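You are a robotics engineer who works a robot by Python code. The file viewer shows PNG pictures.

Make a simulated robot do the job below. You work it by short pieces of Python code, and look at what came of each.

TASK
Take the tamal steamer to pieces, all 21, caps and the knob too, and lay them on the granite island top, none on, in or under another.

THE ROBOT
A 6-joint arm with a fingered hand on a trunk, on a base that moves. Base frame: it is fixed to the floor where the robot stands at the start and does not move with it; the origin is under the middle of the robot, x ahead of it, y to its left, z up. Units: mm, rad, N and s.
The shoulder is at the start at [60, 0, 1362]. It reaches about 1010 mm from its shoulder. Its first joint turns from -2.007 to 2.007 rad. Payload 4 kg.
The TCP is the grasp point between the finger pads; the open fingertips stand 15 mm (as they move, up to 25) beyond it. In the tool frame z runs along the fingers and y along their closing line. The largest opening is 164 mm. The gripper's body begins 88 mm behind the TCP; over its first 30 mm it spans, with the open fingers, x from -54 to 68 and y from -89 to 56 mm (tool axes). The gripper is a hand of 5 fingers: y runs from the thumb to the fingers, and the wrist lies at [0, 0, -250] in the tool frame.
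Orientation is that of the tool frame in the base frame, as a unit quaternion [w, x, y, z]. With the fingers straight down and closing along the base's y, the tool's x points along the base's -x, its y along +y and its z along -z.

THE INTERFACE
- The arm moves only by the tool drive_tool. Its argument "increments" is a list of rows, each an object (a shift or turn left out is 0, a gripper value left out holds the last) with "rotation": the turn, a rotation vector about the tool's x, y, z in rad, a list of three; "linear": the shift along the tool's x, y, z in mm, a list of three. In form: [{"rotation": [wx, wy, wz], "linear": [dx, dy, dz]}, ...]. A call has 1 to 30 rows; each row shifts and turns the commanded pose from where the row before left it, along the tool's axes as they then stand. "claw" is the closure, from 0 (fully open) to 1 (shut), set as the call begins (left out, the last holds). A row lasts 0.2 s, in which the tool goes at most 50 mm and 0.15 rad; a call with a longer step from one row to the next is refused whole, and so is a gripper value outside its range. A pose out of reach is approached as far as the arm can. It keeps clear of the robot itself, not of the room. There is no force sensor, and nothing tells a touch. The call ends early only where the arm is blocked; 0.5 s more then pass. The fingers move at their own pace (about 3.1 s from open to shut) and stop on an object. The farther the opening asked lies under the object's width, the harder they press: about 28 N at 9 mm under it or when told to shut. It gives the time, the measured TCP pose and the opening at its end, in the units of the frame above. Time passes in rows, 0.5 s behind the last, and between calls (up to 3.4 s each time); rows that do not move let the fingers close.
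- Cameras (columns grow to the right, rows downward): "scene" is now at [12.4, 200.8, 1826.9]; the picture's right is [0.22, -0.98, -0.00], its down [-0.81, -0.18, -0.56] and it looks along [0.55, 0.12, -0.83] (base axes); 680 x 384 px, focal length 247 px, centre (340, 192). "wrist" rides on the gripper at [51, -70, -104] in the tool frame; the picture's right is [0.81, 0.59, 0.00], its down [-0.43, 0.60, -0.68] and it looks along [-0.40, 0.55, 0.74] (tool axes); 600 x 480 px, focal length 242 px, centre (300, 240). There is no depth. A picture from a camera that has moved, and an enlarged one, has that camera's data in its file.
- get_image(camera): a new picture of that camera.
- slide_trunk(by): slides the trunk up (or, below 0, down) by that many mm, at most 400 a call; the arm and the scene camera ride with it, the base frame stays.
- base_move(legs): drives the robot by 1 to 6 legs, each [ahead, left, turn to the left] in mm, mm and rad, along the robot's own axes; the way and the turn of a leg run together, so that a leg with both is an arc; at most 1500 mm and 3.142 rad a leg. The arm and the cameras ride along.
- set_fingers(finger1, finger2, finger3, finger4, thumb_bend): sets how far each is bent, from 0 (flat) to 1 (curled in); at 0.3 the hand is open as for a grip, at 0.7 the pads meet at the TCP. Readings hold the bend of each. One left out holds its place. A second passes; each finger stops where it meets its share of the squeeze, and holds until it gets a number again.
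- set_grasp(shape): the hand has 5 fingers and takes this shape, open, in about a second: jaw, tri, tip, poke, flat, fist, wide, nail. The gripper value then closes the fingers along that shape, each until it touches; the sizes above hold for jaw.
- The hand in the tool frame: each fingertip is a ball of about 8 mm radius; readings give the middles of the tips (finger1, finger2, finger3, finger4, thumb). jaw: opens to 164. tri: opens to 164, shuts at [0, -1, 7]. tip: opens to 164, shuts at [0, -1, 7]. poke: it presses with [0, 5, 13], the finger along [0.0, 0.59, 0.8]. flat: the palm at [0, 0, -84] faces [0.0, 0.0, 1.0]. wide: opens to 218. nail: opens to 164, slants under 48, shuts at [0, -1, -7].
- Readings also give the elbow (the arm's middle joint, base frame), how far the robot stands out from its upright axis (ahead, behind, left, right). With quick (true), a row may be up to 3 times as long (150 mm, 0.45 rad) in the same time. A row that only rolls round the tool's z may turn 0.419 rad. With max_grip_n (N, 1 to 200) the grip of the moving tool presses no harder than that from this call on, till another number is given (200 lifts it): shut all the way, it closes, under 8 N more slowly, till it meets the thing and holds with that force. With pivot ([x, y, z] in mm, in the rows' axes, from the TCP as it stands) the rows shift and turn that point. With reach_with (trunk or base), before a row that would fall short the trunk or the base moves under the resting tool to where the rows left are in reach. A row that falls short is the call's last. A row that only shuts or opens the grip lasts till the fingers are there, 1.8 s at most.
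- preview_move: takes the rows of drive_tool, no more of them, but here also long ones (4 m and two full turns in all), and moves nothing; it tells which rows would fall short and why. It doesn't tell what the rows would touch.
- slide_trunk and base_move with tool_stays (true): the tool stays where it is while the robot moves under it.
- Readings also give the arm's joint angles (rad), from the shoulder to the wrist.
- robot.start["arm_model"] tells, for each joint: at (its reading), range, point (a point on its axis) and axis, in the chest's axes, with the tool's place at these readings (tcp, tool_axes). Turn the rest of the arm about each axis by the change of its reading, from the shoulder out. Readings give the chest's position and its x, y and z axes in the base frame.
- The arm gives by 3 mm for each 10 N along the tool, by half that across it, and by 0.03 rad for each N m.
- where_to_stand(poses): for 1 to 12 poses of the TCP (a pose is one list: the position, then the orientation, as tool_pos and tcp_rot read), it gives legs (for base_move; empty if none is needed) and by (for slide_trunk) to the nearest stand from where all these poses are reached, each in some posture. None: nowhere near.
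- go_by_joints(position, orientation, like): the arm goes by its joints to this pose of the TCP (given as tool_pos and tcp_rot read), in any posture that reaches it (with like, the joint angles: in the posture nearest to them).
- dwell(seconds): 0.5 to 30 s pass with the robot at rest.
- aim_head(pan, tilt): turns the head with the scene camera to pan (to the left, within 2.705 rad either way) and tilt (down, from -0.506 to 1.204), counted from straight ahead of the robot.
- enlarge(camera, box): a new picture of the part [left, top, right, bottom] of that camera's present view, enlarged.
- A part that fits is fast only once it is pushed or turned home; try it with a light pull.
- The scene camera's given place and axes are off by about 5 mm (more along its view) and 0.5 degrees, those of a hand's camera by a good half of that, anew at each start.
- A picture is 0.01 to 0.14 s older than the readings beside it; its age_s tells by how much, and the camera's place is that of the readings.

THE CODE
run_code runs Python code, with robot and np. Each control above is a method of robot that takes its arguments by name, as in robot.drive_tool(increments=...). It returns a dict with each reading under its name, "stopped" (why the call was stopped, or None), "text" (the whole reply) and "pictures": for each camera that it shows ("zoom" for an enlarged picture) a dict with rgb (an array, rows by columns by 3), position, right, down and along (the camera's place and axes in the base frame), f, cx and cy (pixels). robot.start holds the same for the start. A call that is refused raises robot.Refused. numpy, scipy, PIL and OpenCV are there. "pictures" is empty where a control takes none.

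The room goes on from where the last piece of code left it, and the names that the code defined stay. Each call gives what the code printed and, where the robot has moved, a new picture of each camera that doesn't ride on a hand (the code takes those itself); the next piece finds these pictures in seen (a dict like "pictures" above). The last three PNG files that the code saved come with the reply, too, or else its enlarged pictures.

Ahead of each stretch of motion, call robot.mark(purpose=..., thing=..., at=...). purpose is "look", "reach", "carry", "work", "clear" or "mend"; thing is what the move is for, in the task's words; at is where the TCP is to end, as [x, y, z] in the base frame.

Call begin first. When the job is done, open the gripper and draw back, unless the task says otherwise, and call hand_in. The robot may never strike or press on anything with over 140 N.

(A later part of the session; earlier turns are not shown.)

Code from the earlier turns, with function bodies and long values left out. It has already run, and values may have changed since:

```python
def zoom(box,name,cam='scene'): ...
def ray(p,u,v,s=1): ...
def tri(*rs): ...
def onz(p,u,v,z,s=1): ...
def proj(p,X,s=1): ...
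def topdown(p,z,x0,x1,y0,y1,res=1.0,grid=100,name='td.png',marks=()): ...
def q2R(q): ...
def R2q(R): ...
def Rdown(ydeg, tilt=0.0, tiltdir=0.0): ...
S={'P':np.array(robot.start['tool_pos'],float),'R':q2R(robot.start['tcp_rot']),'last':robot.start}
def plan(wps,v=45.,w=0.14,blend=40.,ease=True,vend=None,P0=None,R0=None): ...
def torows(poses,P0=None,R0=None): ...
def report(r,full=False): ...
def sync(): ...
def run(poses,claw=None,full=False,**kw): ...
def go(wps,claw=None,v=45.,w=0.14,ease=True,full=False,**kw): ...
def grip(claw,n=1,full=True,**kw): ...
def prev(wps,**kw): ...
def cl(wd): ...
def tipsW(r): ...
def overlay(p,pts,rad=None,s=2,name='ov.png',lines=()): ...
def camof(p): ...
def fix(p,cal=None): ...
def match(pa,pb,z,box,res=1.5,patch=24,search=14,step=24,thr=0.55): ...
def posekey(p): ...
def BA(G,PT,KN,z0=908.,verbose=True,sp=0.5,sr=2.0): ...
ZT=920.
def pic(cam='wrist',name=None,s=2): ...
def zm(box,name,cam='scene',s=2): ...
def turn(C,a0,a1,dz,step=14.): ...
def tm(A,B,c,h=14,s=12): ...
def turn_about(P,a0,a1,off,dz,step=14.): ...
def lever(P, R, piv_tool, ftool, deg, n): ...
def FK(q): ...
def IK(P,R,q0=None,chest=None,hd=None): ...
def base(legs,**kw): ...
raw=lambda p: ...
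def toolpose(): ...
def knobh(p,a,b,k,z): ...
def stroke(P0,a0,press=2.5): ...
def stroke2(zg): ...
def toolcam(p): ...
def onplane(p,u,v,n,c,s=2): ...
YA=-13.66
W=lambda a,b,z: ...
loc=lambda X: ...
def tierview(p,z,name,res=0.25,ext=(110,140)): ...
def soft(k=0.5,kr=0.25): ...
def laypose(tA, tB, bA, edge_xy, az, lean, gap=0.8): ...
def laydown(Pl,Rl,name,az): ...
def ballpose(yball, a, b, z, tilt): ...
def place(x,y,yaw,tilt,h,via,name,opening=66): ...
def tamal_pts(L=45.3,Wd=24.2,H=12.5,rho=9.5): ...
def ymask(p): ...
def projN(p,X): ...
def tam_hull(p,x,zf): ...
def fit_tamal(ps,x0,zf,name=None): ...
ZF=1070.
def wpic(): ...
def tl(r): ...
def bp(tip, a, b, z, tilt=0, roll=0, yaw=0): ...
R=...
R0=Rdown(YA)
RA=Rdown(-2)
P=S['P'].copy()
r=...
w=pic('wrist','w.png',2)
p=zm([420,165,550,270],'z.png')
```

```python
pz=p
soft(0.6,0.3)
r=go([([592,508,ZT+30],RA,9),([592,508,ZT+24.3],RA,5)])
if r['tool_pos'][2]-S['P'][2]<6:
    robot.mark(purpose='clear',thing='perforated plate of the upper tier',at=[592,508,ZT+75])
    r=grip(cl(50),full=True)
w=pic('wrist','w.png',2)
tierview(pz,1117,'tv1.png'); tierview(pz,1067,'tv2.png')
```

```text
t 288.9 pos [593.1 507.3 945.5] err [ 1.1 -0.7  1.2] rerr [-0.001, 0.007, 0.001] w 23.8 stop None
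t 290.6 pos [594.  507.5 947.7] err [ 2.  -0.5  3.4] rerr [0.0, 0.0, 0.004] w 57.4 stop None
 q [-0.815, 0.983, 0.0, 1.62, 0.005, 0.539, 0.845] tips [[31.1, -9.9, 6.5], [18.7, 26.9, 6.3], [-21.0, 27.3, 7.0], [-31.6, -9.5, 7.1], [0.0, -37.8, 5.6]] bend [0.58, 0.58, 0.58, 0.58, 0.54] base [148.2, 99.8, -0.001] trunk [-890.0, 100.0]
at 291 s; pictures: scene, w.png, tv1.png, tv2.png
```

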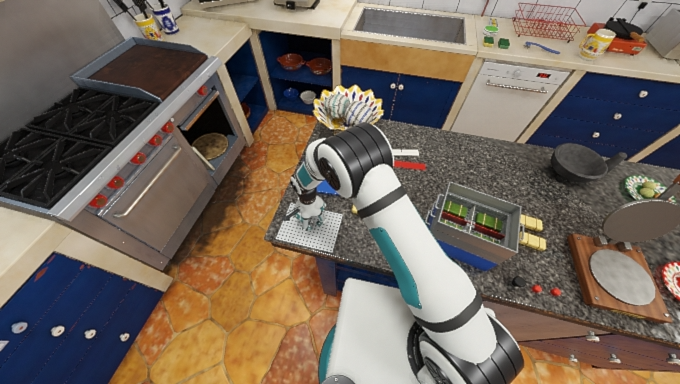

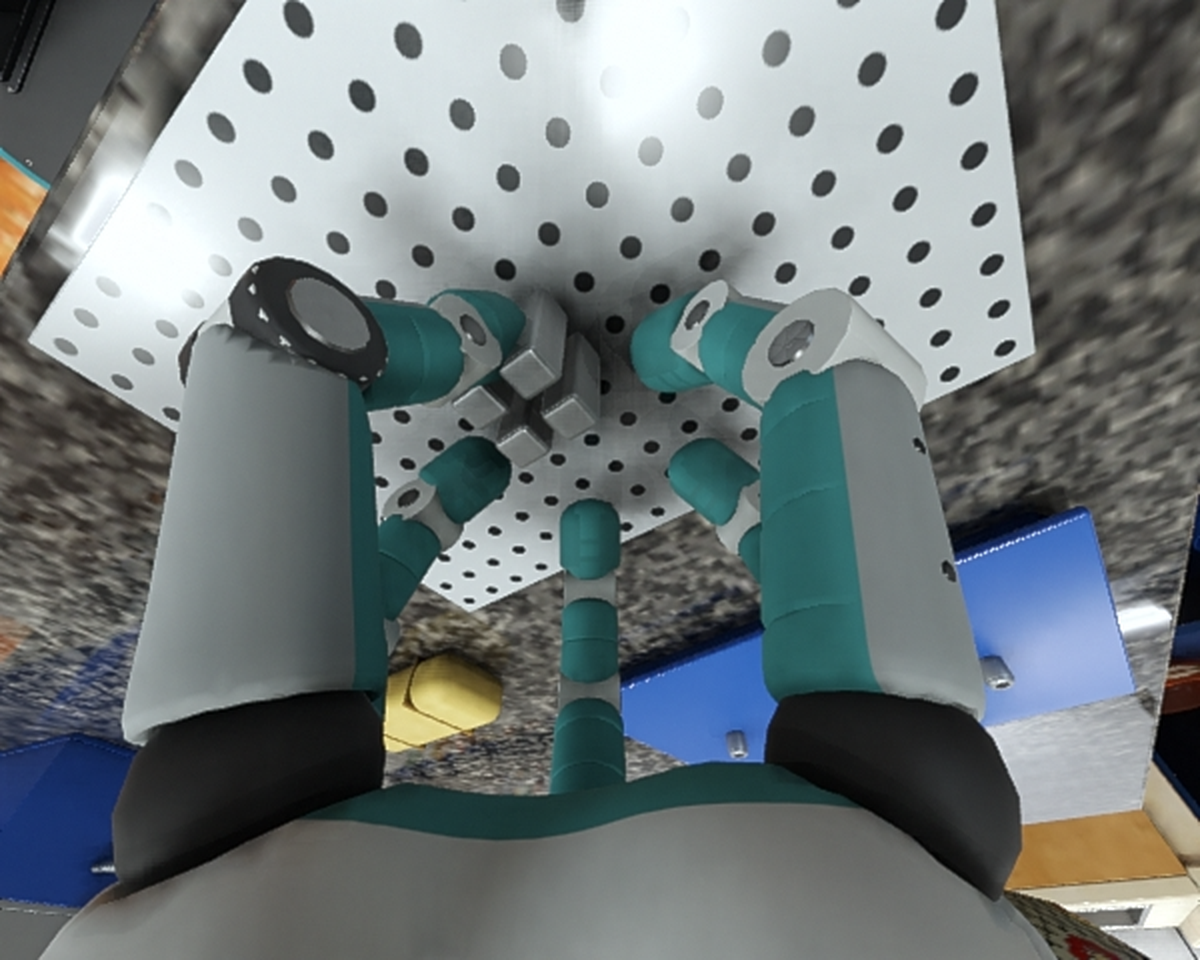

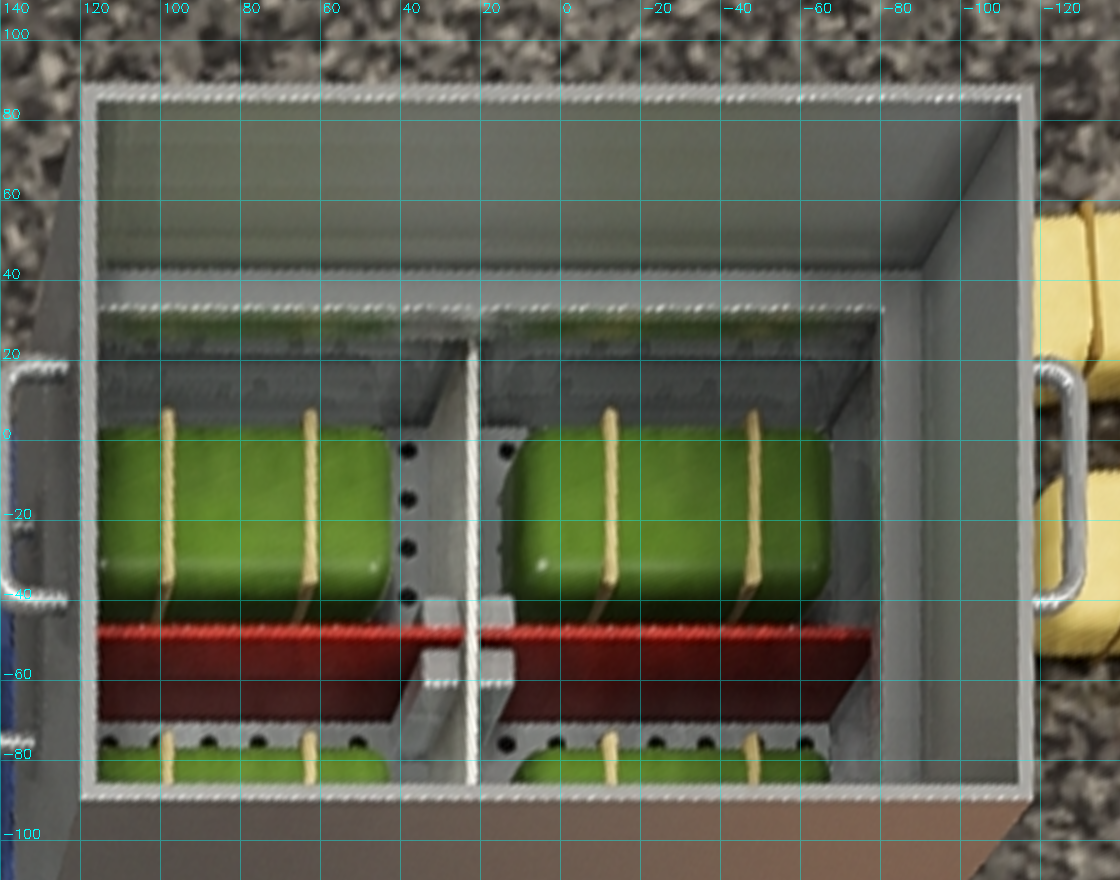

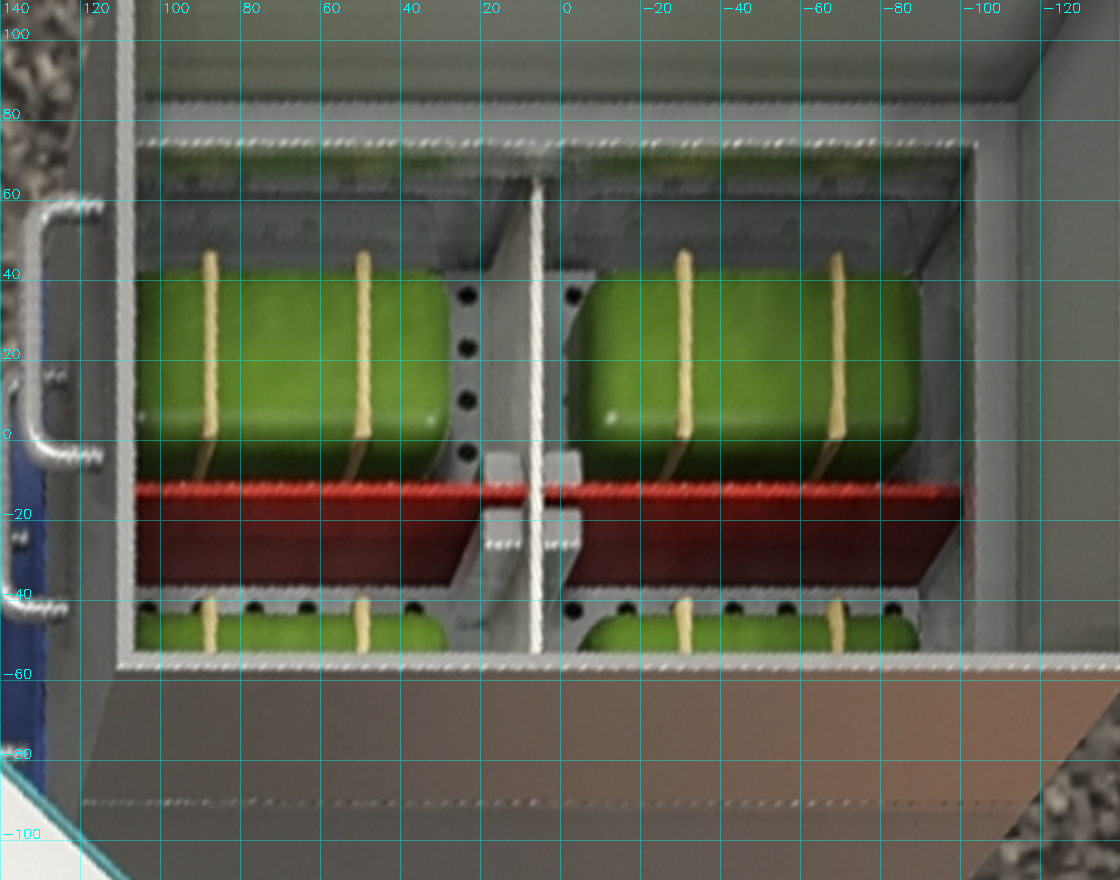

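```python
z=zm([190,120,340,250],'z.png','wrist')
r=S['last'];P=np.array(r['tool_pos']);R=q2R(r['tcp_rot'])
for nm,uv in dict(nl=(533,368),nr=(478,408),fl=(570,414),fr=(524,446)).items():
    X=onz(w,uv[0],uv[1],ZT+2.5+29,2); print(nm,(R.T@(X-P)).round(1))
for uv in [(30,345),(1033,353),(470,610)]: print(onz(w,uv[0],uv[1],ZT+2.5,2))
p2=zm([290,185,340,235],'z2.png')
```

```text
nl [  9.  -32.7  -3.8]
nr [ -8.7 -32.3  -3.8]
fl [  8.  -18.1  -3.8]
fr [ -7.6 -17.3  -3.8]
[480.24 397.74 922.5 ]
[655.41 619.44 922.5 ]
[646.15 394.42 922.5 ]
at 291 s; pictures: z.png, z2.png
```

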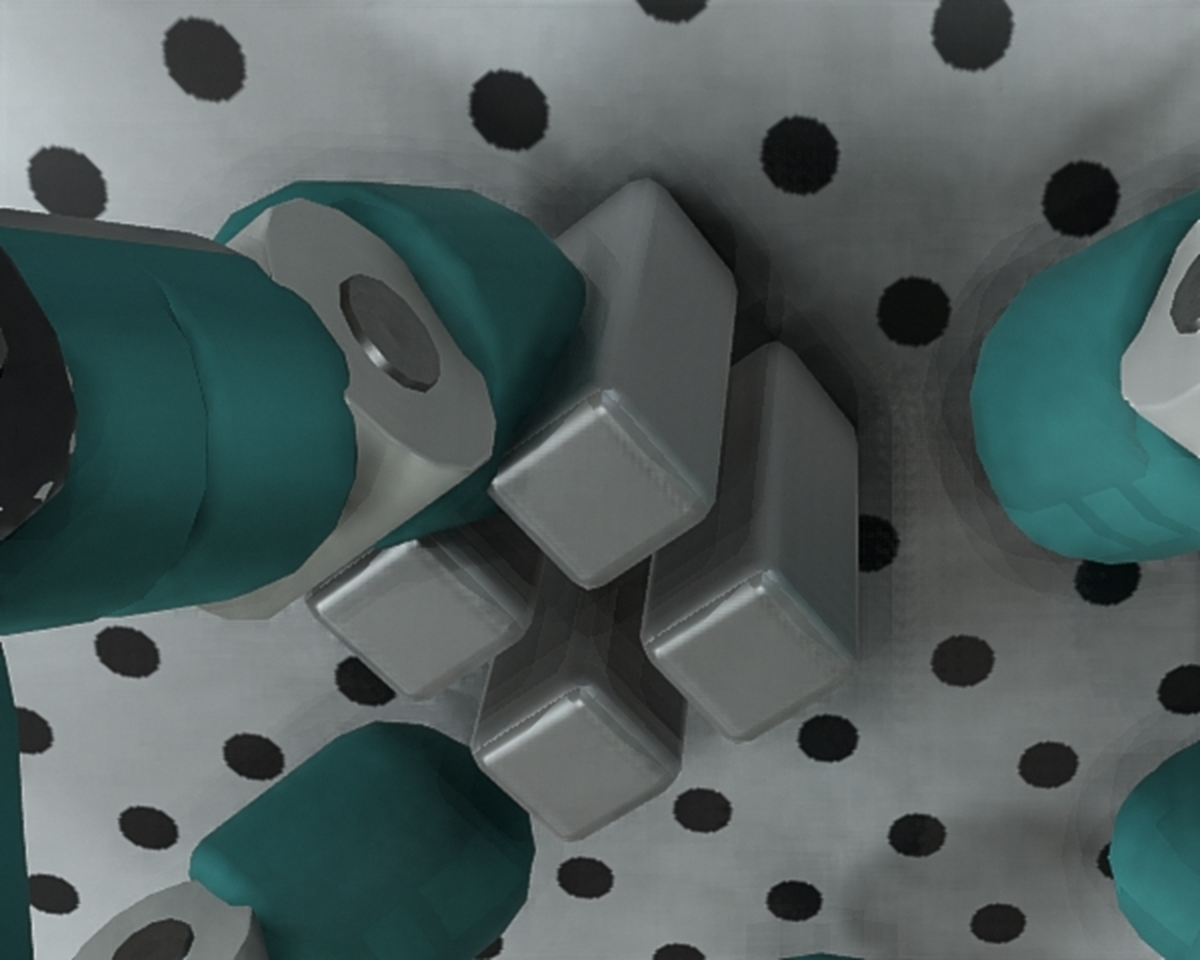

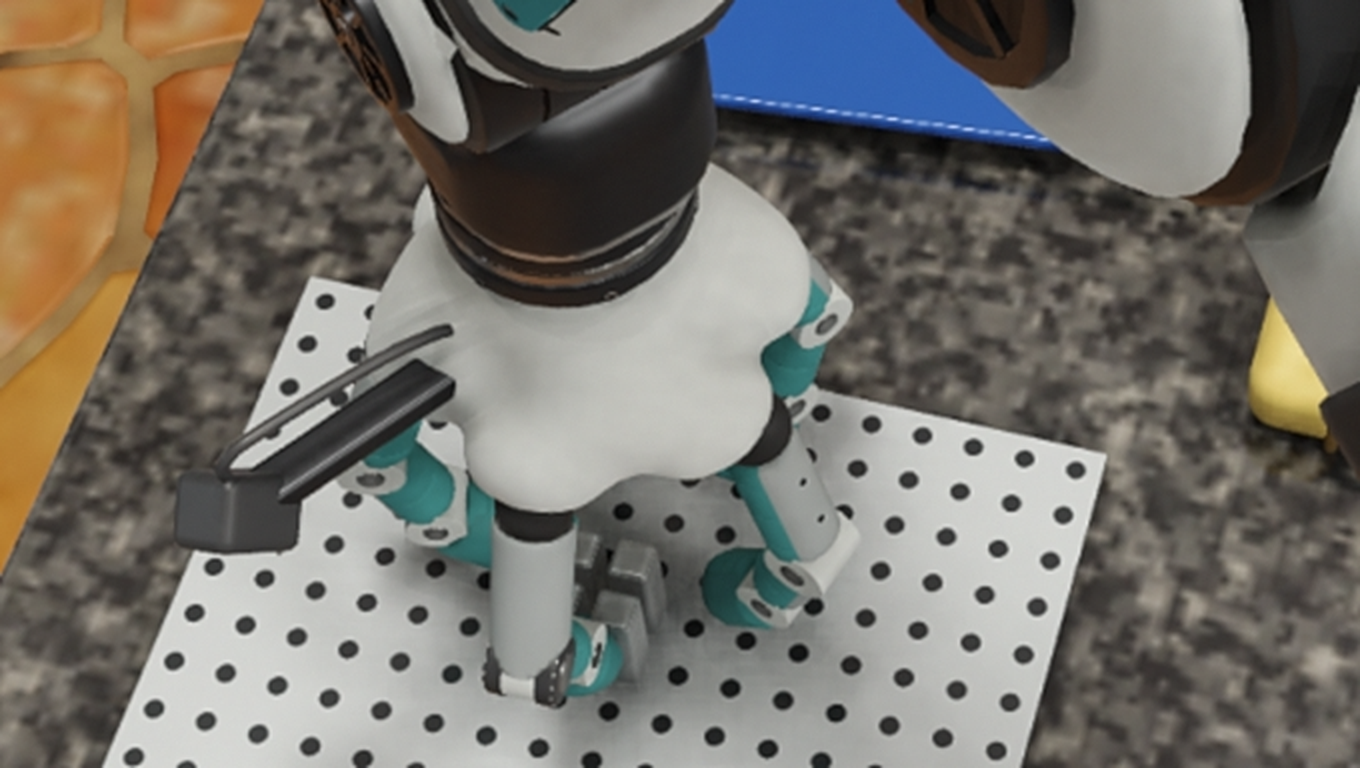

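```python
robot.mark(purpose='mend',thing='perforated plate of the upper tier',at=[605,508,ZT+15])
P=S['P'].copy()
rows=[(P+d,RA) for d in np.array([[2,0,2],[9,0,2.5],[16,0,2.5],[20,0,1],[19,0,-3],[16.5,0,-7],[14,0,-10]])]
r=run(rows,full=True)
w=pic('wrist','w.png',2); z=zm([190,120,340,250],'z.png','wrist')
print([onz(w,uv[0],uv[1],ZT+2.5,2) for uv in [(30,345)]])
```

```text
t 292.6 pos [603.9 509.1 945.3] err [-2.1  1.1 11. ] rerr [0.003, 0.017, 0.001] w 51.0 stop None
 q [-0.794, 1.012, 0.0, 1.564, 0.026, 0.574, 0.803] tips [[31.1, -9.9, 6.5], [18.7, 26.9, 6.3], [-21.0, 27.3, 7.0], [-31.6, -9.5, 7.1], [0.1, -29.1, 4.5]] bend [0.58, 0.58, 0.58, 0.58, 0.58] base [148.1, 99.7, -0.001] trunk [-890.0, 100.0]
[array([495.17, 400.36, 922.5 ])]
at 293 s; pictures: scene, w.png, z.png
```

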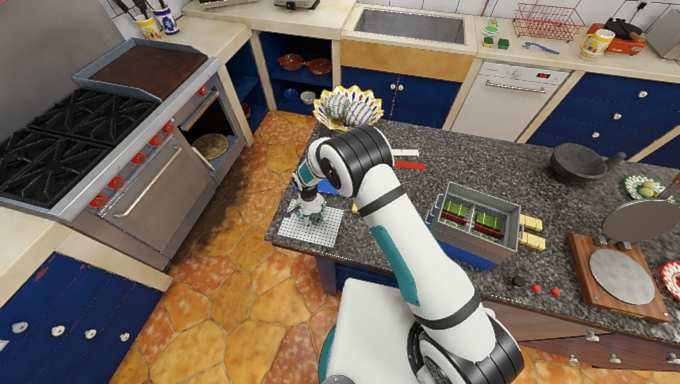

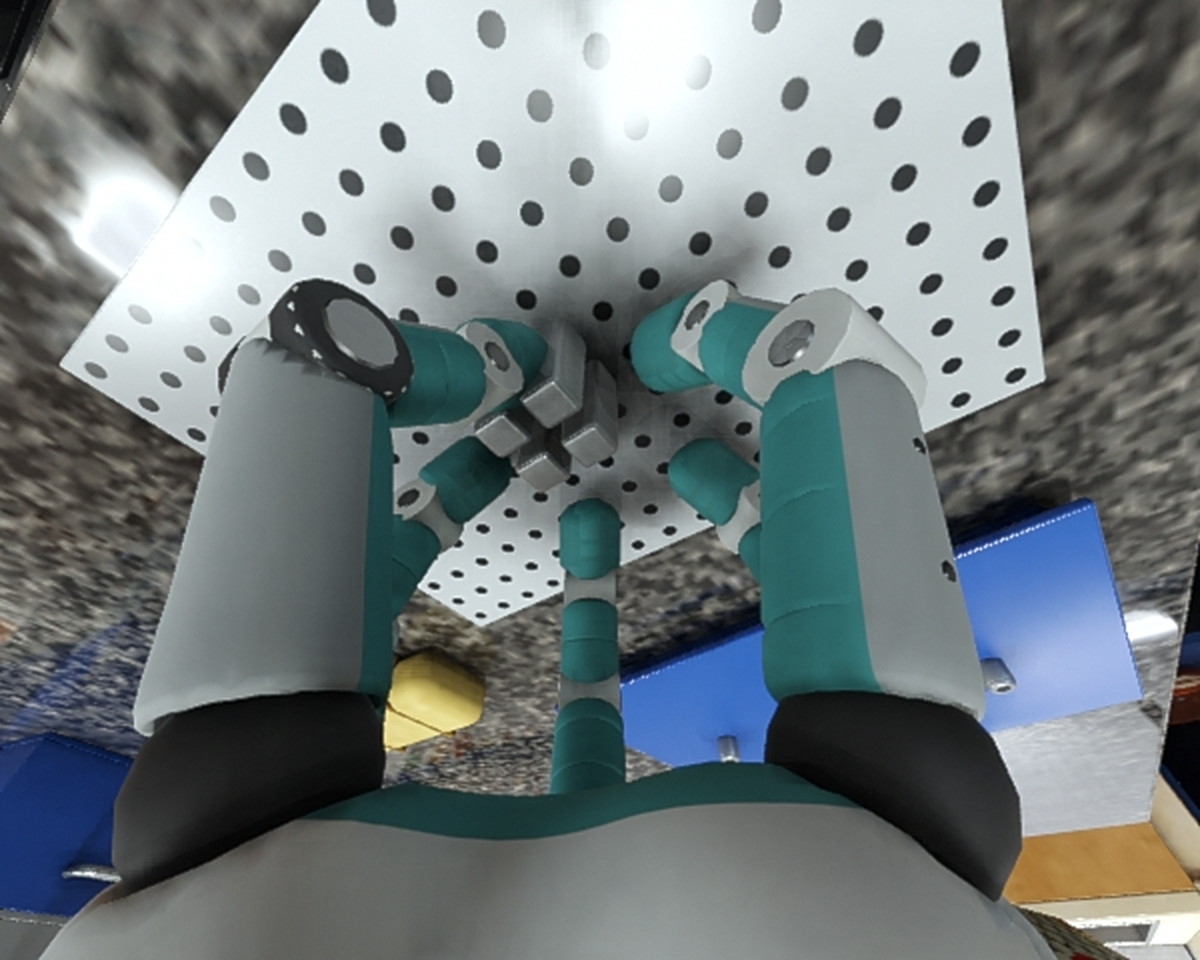

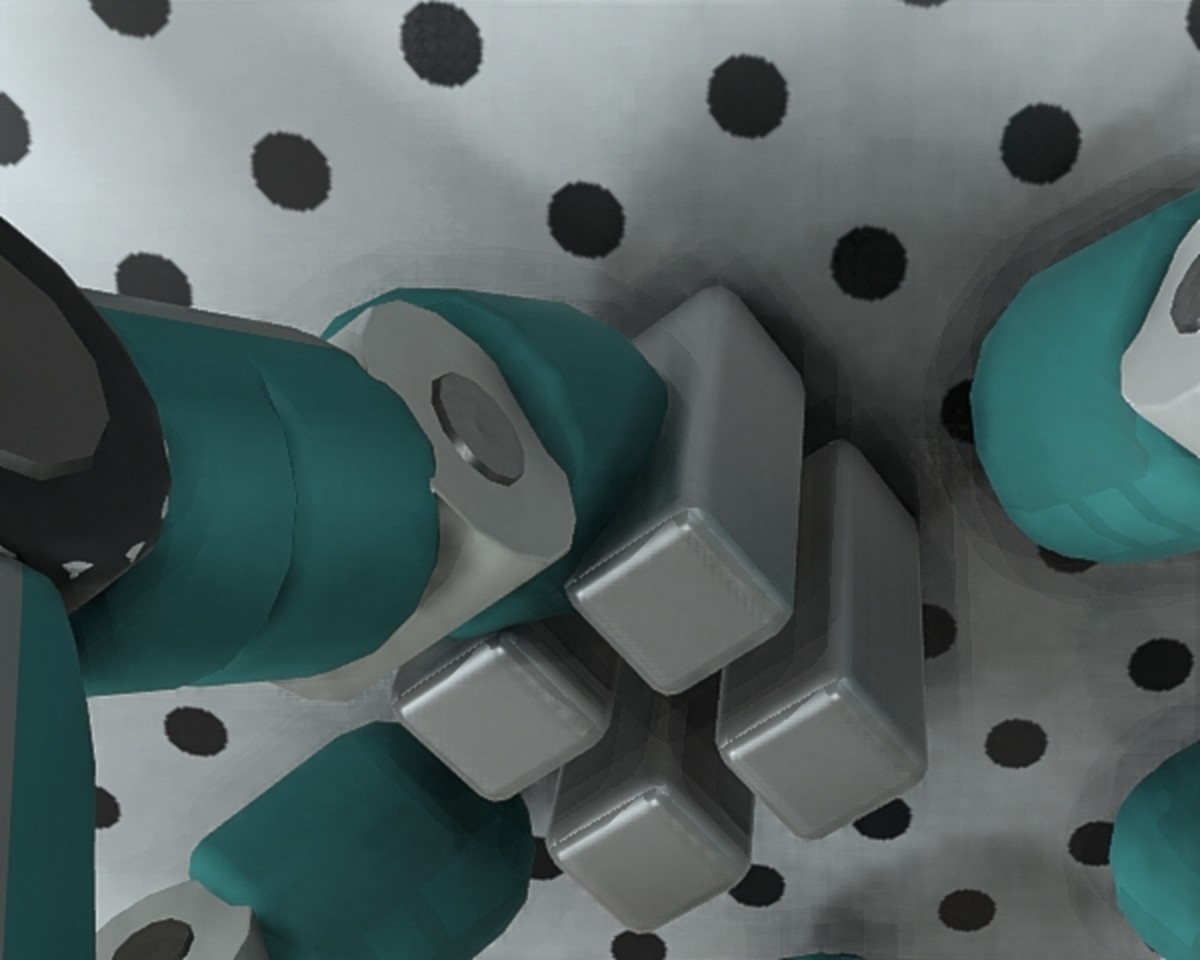

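```python
r=robot.set_fingers(thumb_bend=0.5); report(r,True)
w=pic('wrist','w.png',2); z=zm([190,120,340,250],'z.png','wrist')
```

```text
t 293.9 pos [608.4 510.2 942.5] err [2.4 2.2 8.2] rerr [0.005, 0.015, 0.001] w 31.9 stop None
 q [-0.792, 1.018, 0.0, 1.559, 0.028, 0.572, 0.801] tips [[31.1, -9.9, 6.5], [18.7, 26.9, 6.3], [-21.0, 27.3, 7.0], [-31.6, -9.5, 7.1], [0.7, -45.1, 1.6]] bend [0.58, 0.58, 0.58, 0.58, 0.47] base [148.1, 99.8, -0.001] trunk [-890.0, 100.0]
at 294 s; pictures: scene, w.png, z.png
```

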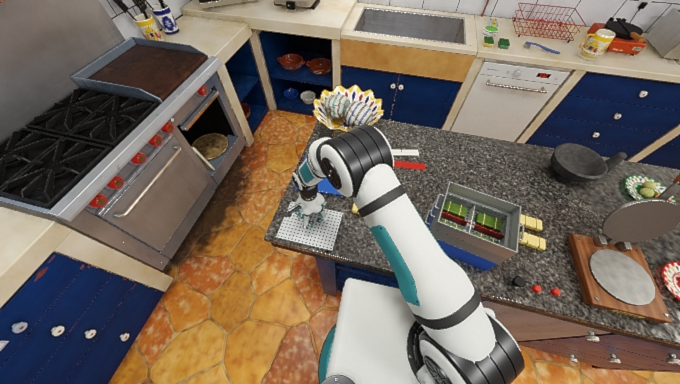

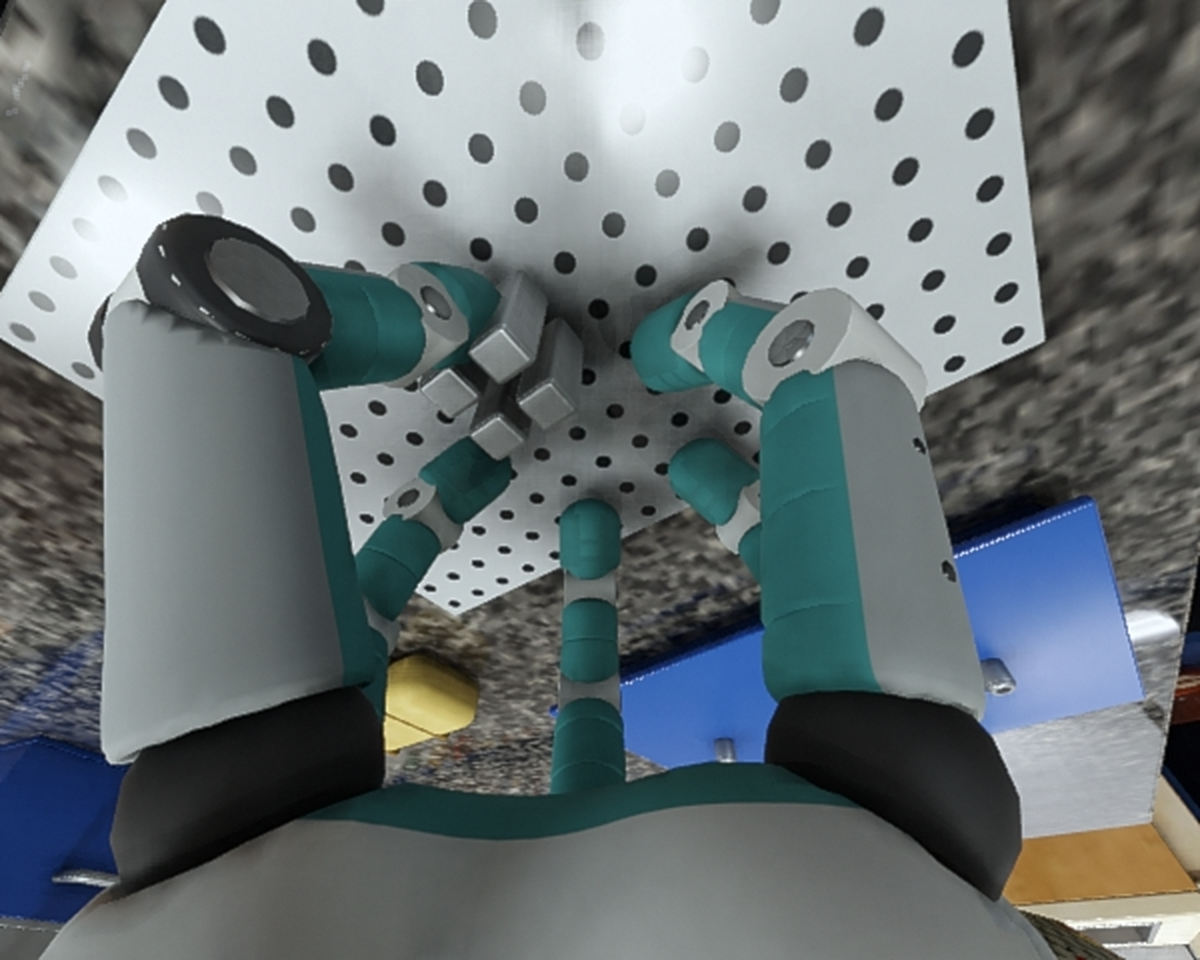

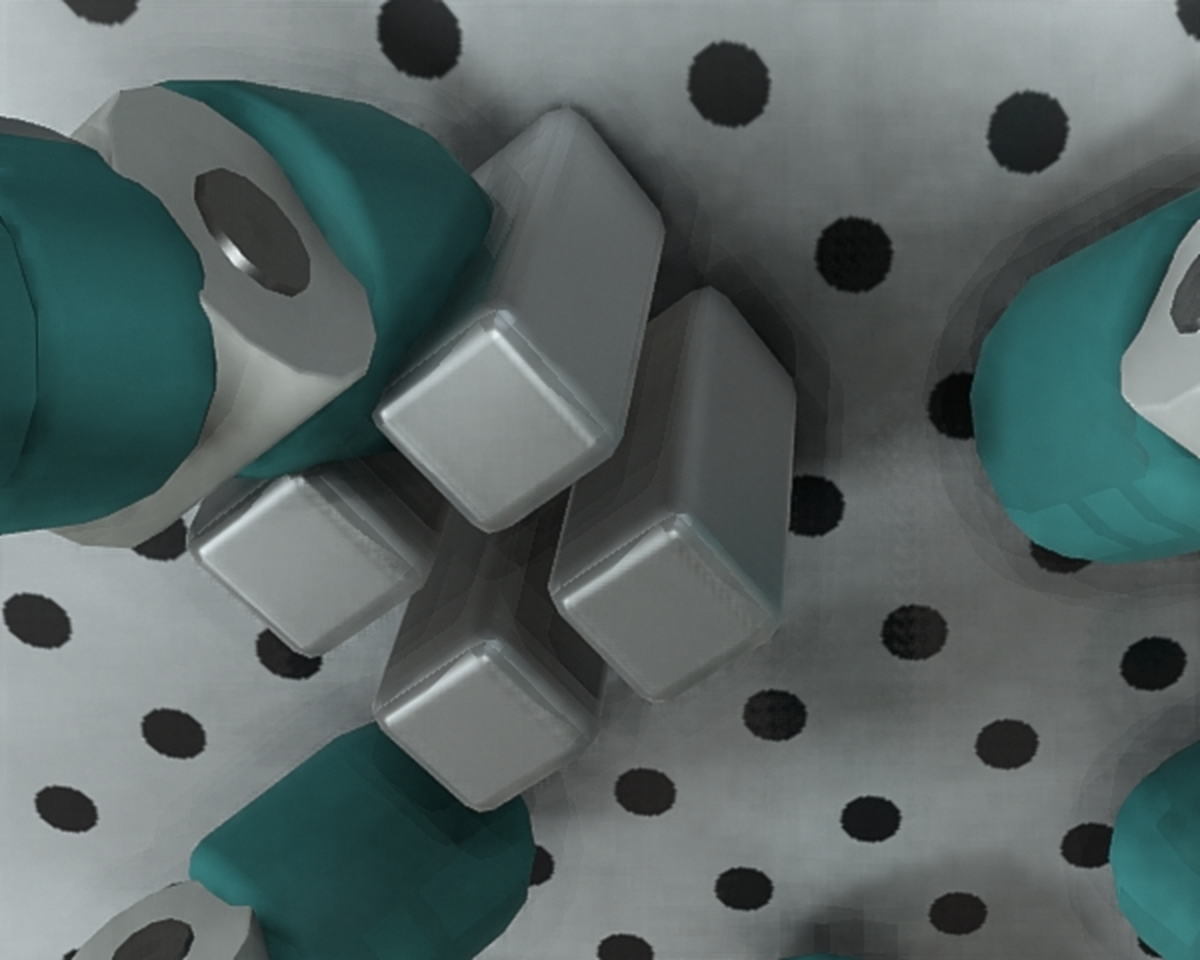

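```python
w_before=w
tp=np.array([0.7,-45,2.]); C=S['P']+S['R']@tp
rows=[]
for i,(yw,dx,dz) in enumerate([(-5,0.5,3),(-12,0,4.2),(-19,-0.7,4.2),(-26,-1.4,4.2),(-32,-2,4.2)]):
    Rr=Rdown(yw); rows.append((C+[dx,0,dz]-Rr@tp,Rr))
r=run(rows,full=True)
w=pic('wrist','w.png',2); z=zm([160,100,340,250],'z.png','wrist')
```

```text
t 295.2 pos [595.7 485.9 939.2] err [-1.14  0.07  0.7 ] rerr [-0.001, 0.002, -0.002] w 34.4 stop None
 q [-0.782, 0.977, 0.0, 1.667, 0.003, 0.496, 1.34] tips [[31.1, -9.9, 6.5], [18.7, 26.9, 6.3], [-21.0, 27.3, 7.0], [-31.6, -9.5, 7.1], [0.3, -48.7, 2.4]] bend [0.58, 0.58, 0.58, 0.58, 0.46] base [148.1, 99.8, -0.001] trunk [-890.0, 100.0]
at 295 s; pictures: scene, w.png, z.png
```

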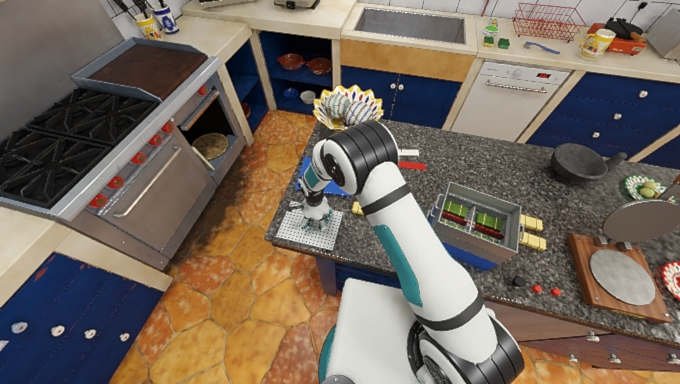

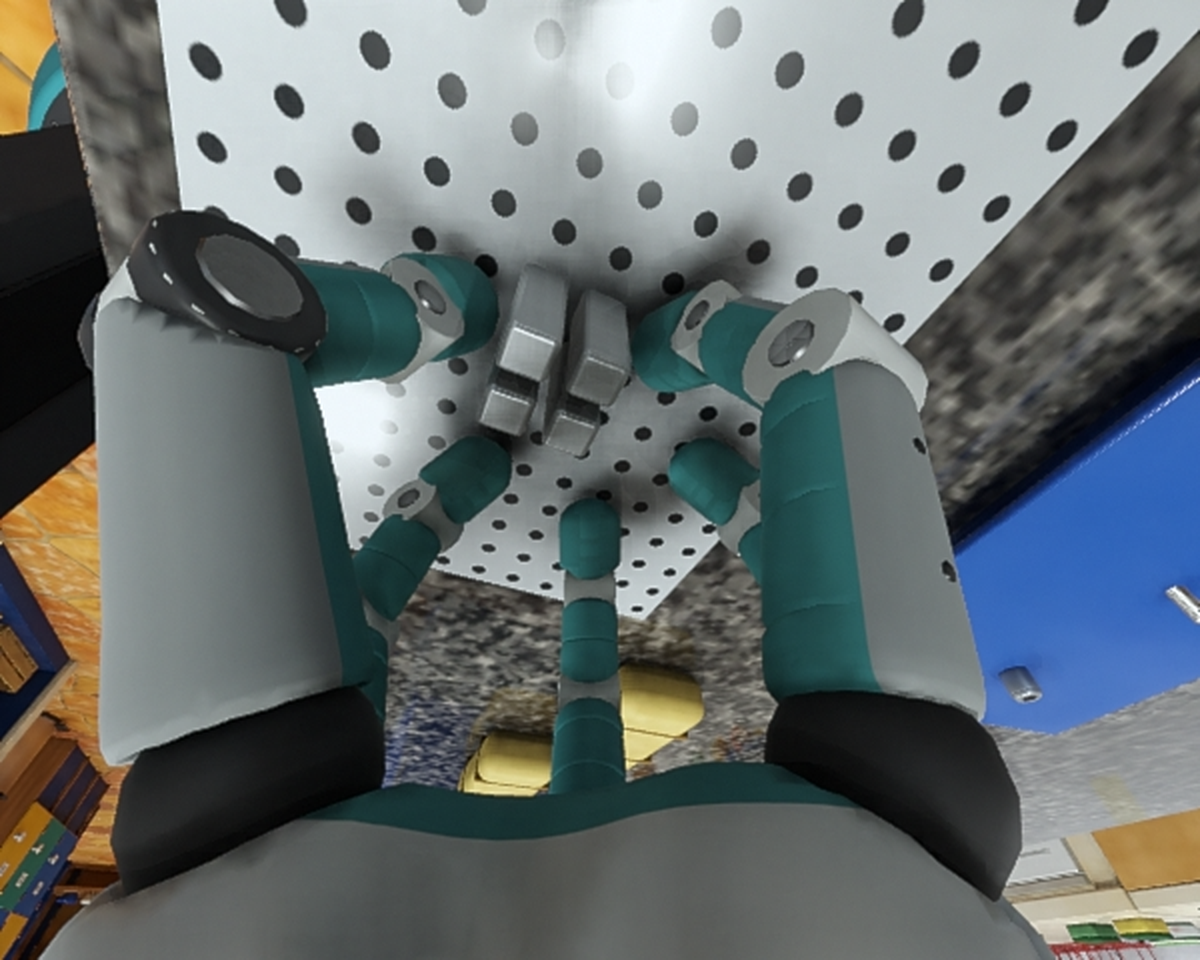

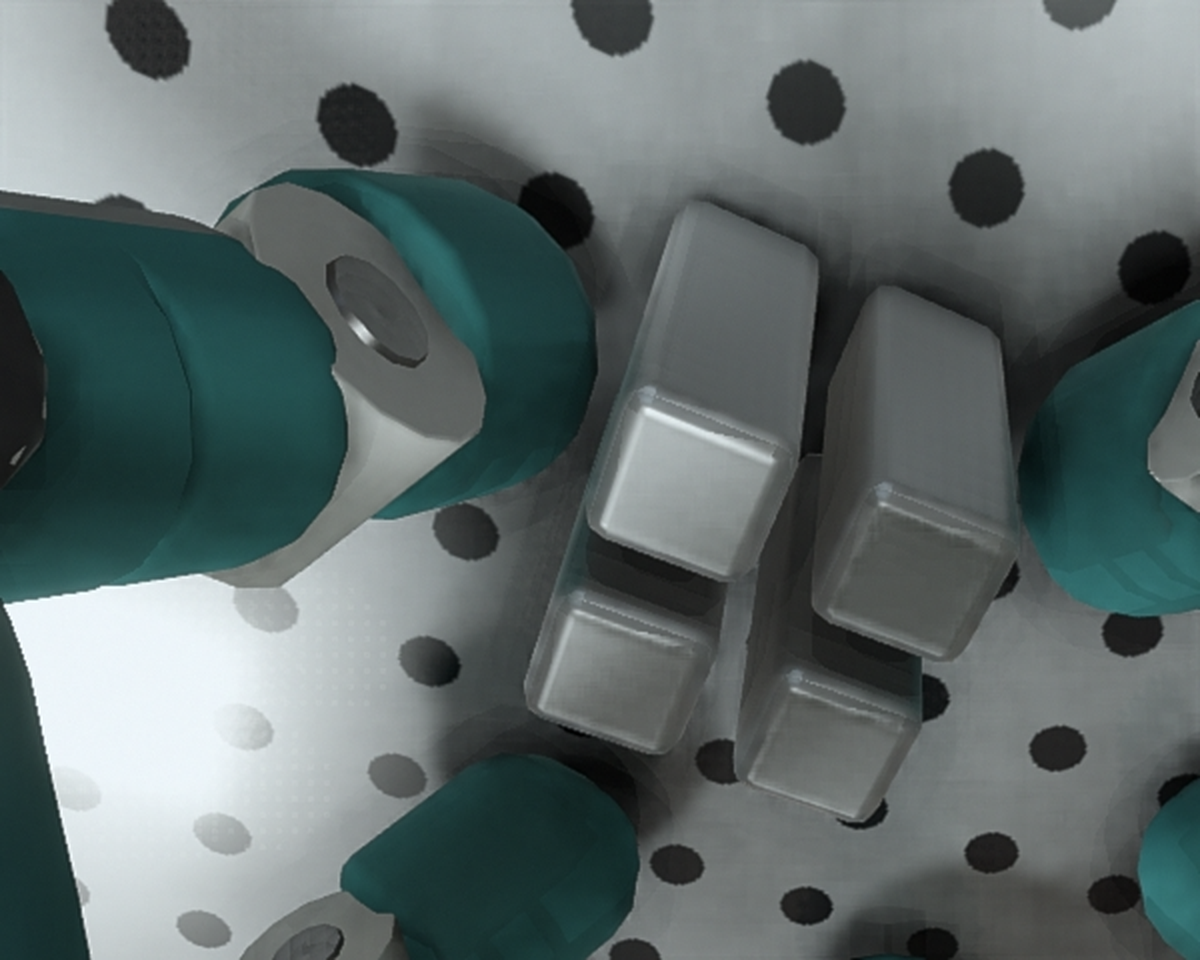

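```python
robot.mark(purpose='clear',thing='perforated plate of the upper tier',at=[596,486,985])
soft(); run(plan([(S['P']+[0,-2,48],None,22)],ease=False))
R0=Rdown(YA); PT=W(8,0,1105)
robot.mark(purpose='reach',thing='upper tier',at=PT.tolist())
r=go([([620,280,1140],Rdown(-22)),(W(8,60,1165),R0),(W(8,0,1150),R0,30),(W(8,0,1128),R0,18)],claw=cl(138),full=True)
w=pic('wrist','w.png',2); tierview(w,1117,'tv.png'); print([loc(t).round(1).tolist() for t in tipsW(r)])
p2=zm([260,150,410,270],'z2.png')
```

```text
t 296.3 pos [596.5 484.2 987. ] err [0.23 0.33 0.15] rerr [0.001, -0.002, 0.001] w 34.4 stop None
t 301.0 pos [ 649.5  -72.5 1128.5] err [-0.77 -0.21  0.5 ] rerr [-0.002, -0.001, -0.003] w 137.0 stop None
 q [0.377, 0.431, 0.0, 2.021, 0.002, 0.686, -0.136] tips [[73.1, -24.3, 7.5], [44.4, 61.9, 6.9], [-44.7, 61.9, 5.3], [-72.7, -24.4, 5.9], [-0.7, -76.8, 6.9]] bend [0.37, 0.37, 0.37, 0.37, 0.37] base [148.1, 99.8, -0.001] trunk [-890.0, 100.0]
[[-16.8, 72.8, 1120.9], [69.3, 43.8, 1121.6], [69.1, -45.3, 1123.4], [-17.3, -73.0, 1122.7], [-69.5, -0.9, 1121.5]]
at 301 s; pictures: scene, w.png, tv.png, z2.png
```

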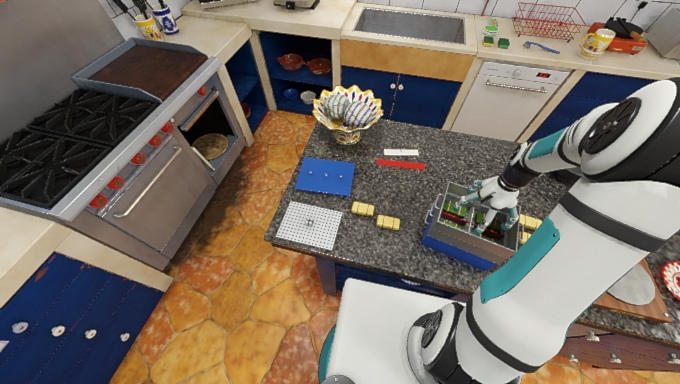

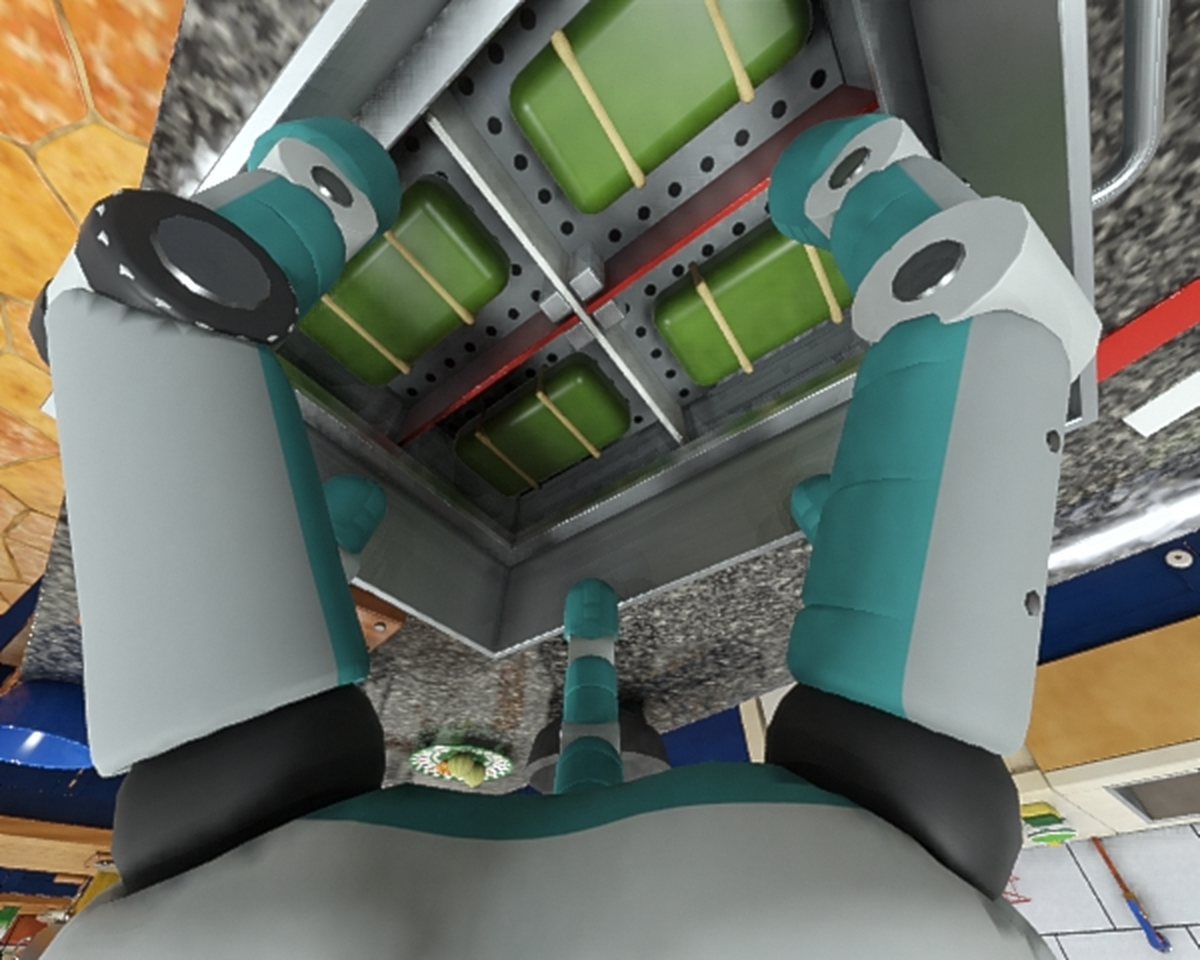

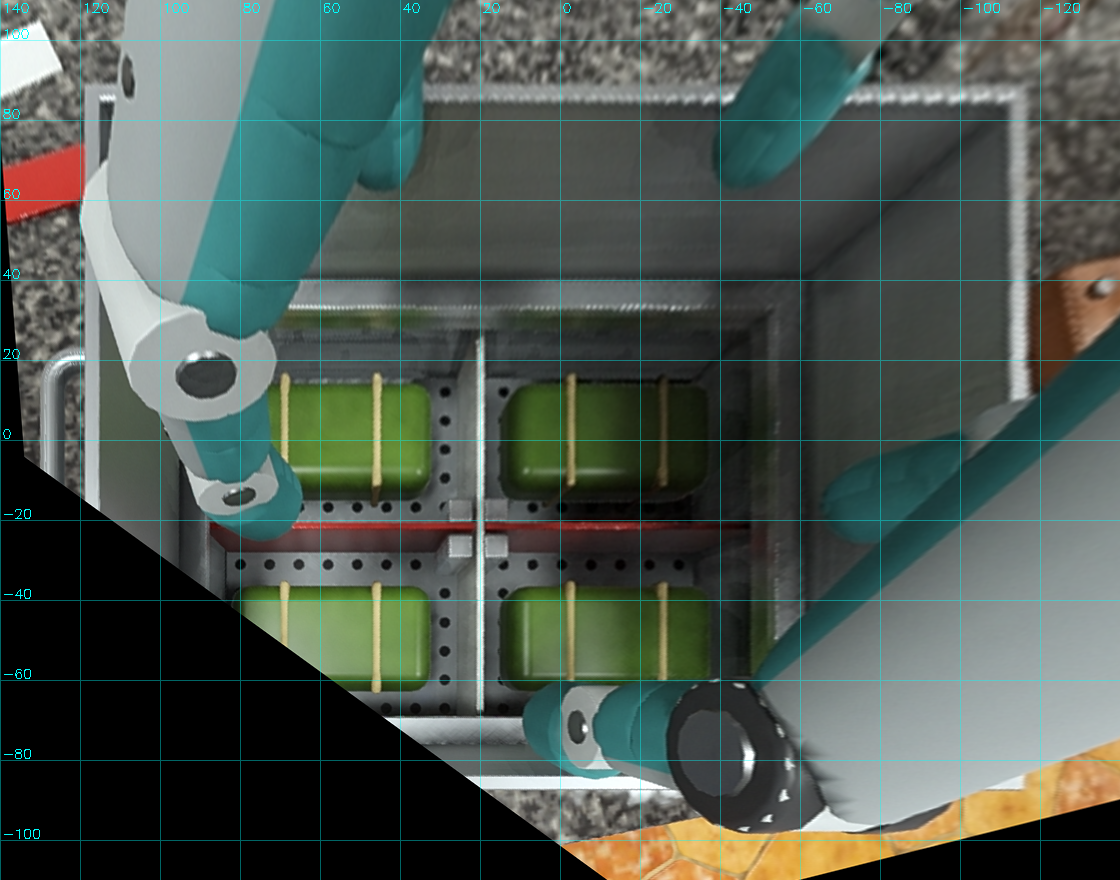

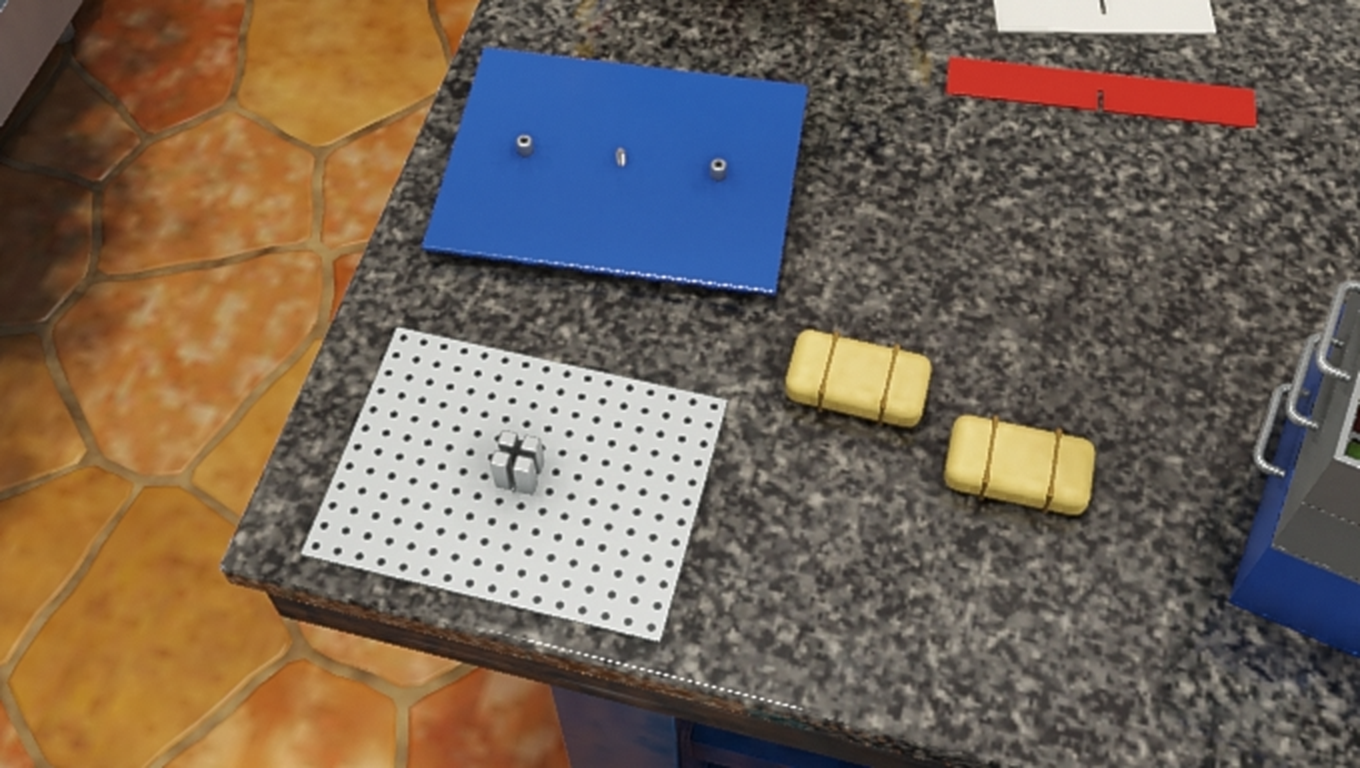

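```python
r=go([(W(8.5,0,1103),R0,12)])
r=robot.set_fingers(thumb_bend=0.24,finger2=0.27,finger3=0.27); report(r,True); print([loc(t).round(1).tolist() for t in tipsW(r)])
robot.mark(purpose='carry',thing='upper tier',at=[843,215,ZT+52])
r=go([(S['P']+[0,0,14],None,7),(S['P']+[0,0,32],None,12)],full=True)
w=pic('wrist','w.png',2); p=zm([420,165,550,270],'z.png')
```

```text
t 302.1 pos [ 650.3  -73.  1105.1] err [-0.46 -0.59  2.1 ] rerr [-0.002, -0.001, -0.003] w 137.0 stop None
t 303.4 pos [ 650.   -73.  1105.6] err [-0.76 -0.59  2.6 ] rerr [0.002, 0.001, -0.003] w 80.4 stop None
 q [0.379, 0.483, 0.0, 2.018, 0.002, 0.641, -0.138] tips [[73.1, -24.3, 7.5], [51.1, 69.8, 6.6], [-50.4, 69.9, 7.1], [-72.7, -24.4, 5.9], [-0.1, -85.8, 6.7]] bend [0.37, 0.32, 0.32, 0.37, 0.33] base [148.1, 99.8, -0.001] trunk [-890.0, 100.0]
[[-16.2, 72.4, 1098.2], [77.8, 50.2, 1099.0], [77.7, -51.3, 1098.3], [-16.7, -73.4, 1099.6], [-77.9, -0.6, 1099.0]]
t 304.9 pos [ 650.5  -70.7 1135.7] err [-0.26  1.71  0.7 ] rerr [-0.002, -0.001, -0.003] w 78.3 stop None
 q [0.377, 0.417, 0.0, 2.019, 0.002, 0.702, -0.136] tips [[73.1, -24.3, 7.5], [53.9, 73.6, 6.0], [-53.0, 72.5, 4.7], [-72.7, -24.4, 5.9], [0.0, -82.2, 6.8]] bend [0.37, 0.3, 0.3, 0.37, 0.34] base [148.1, 99.8, -0.001] trunk [-890.0, 100.0]
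at 305 s; pictures: scene, w.png, z.png
```

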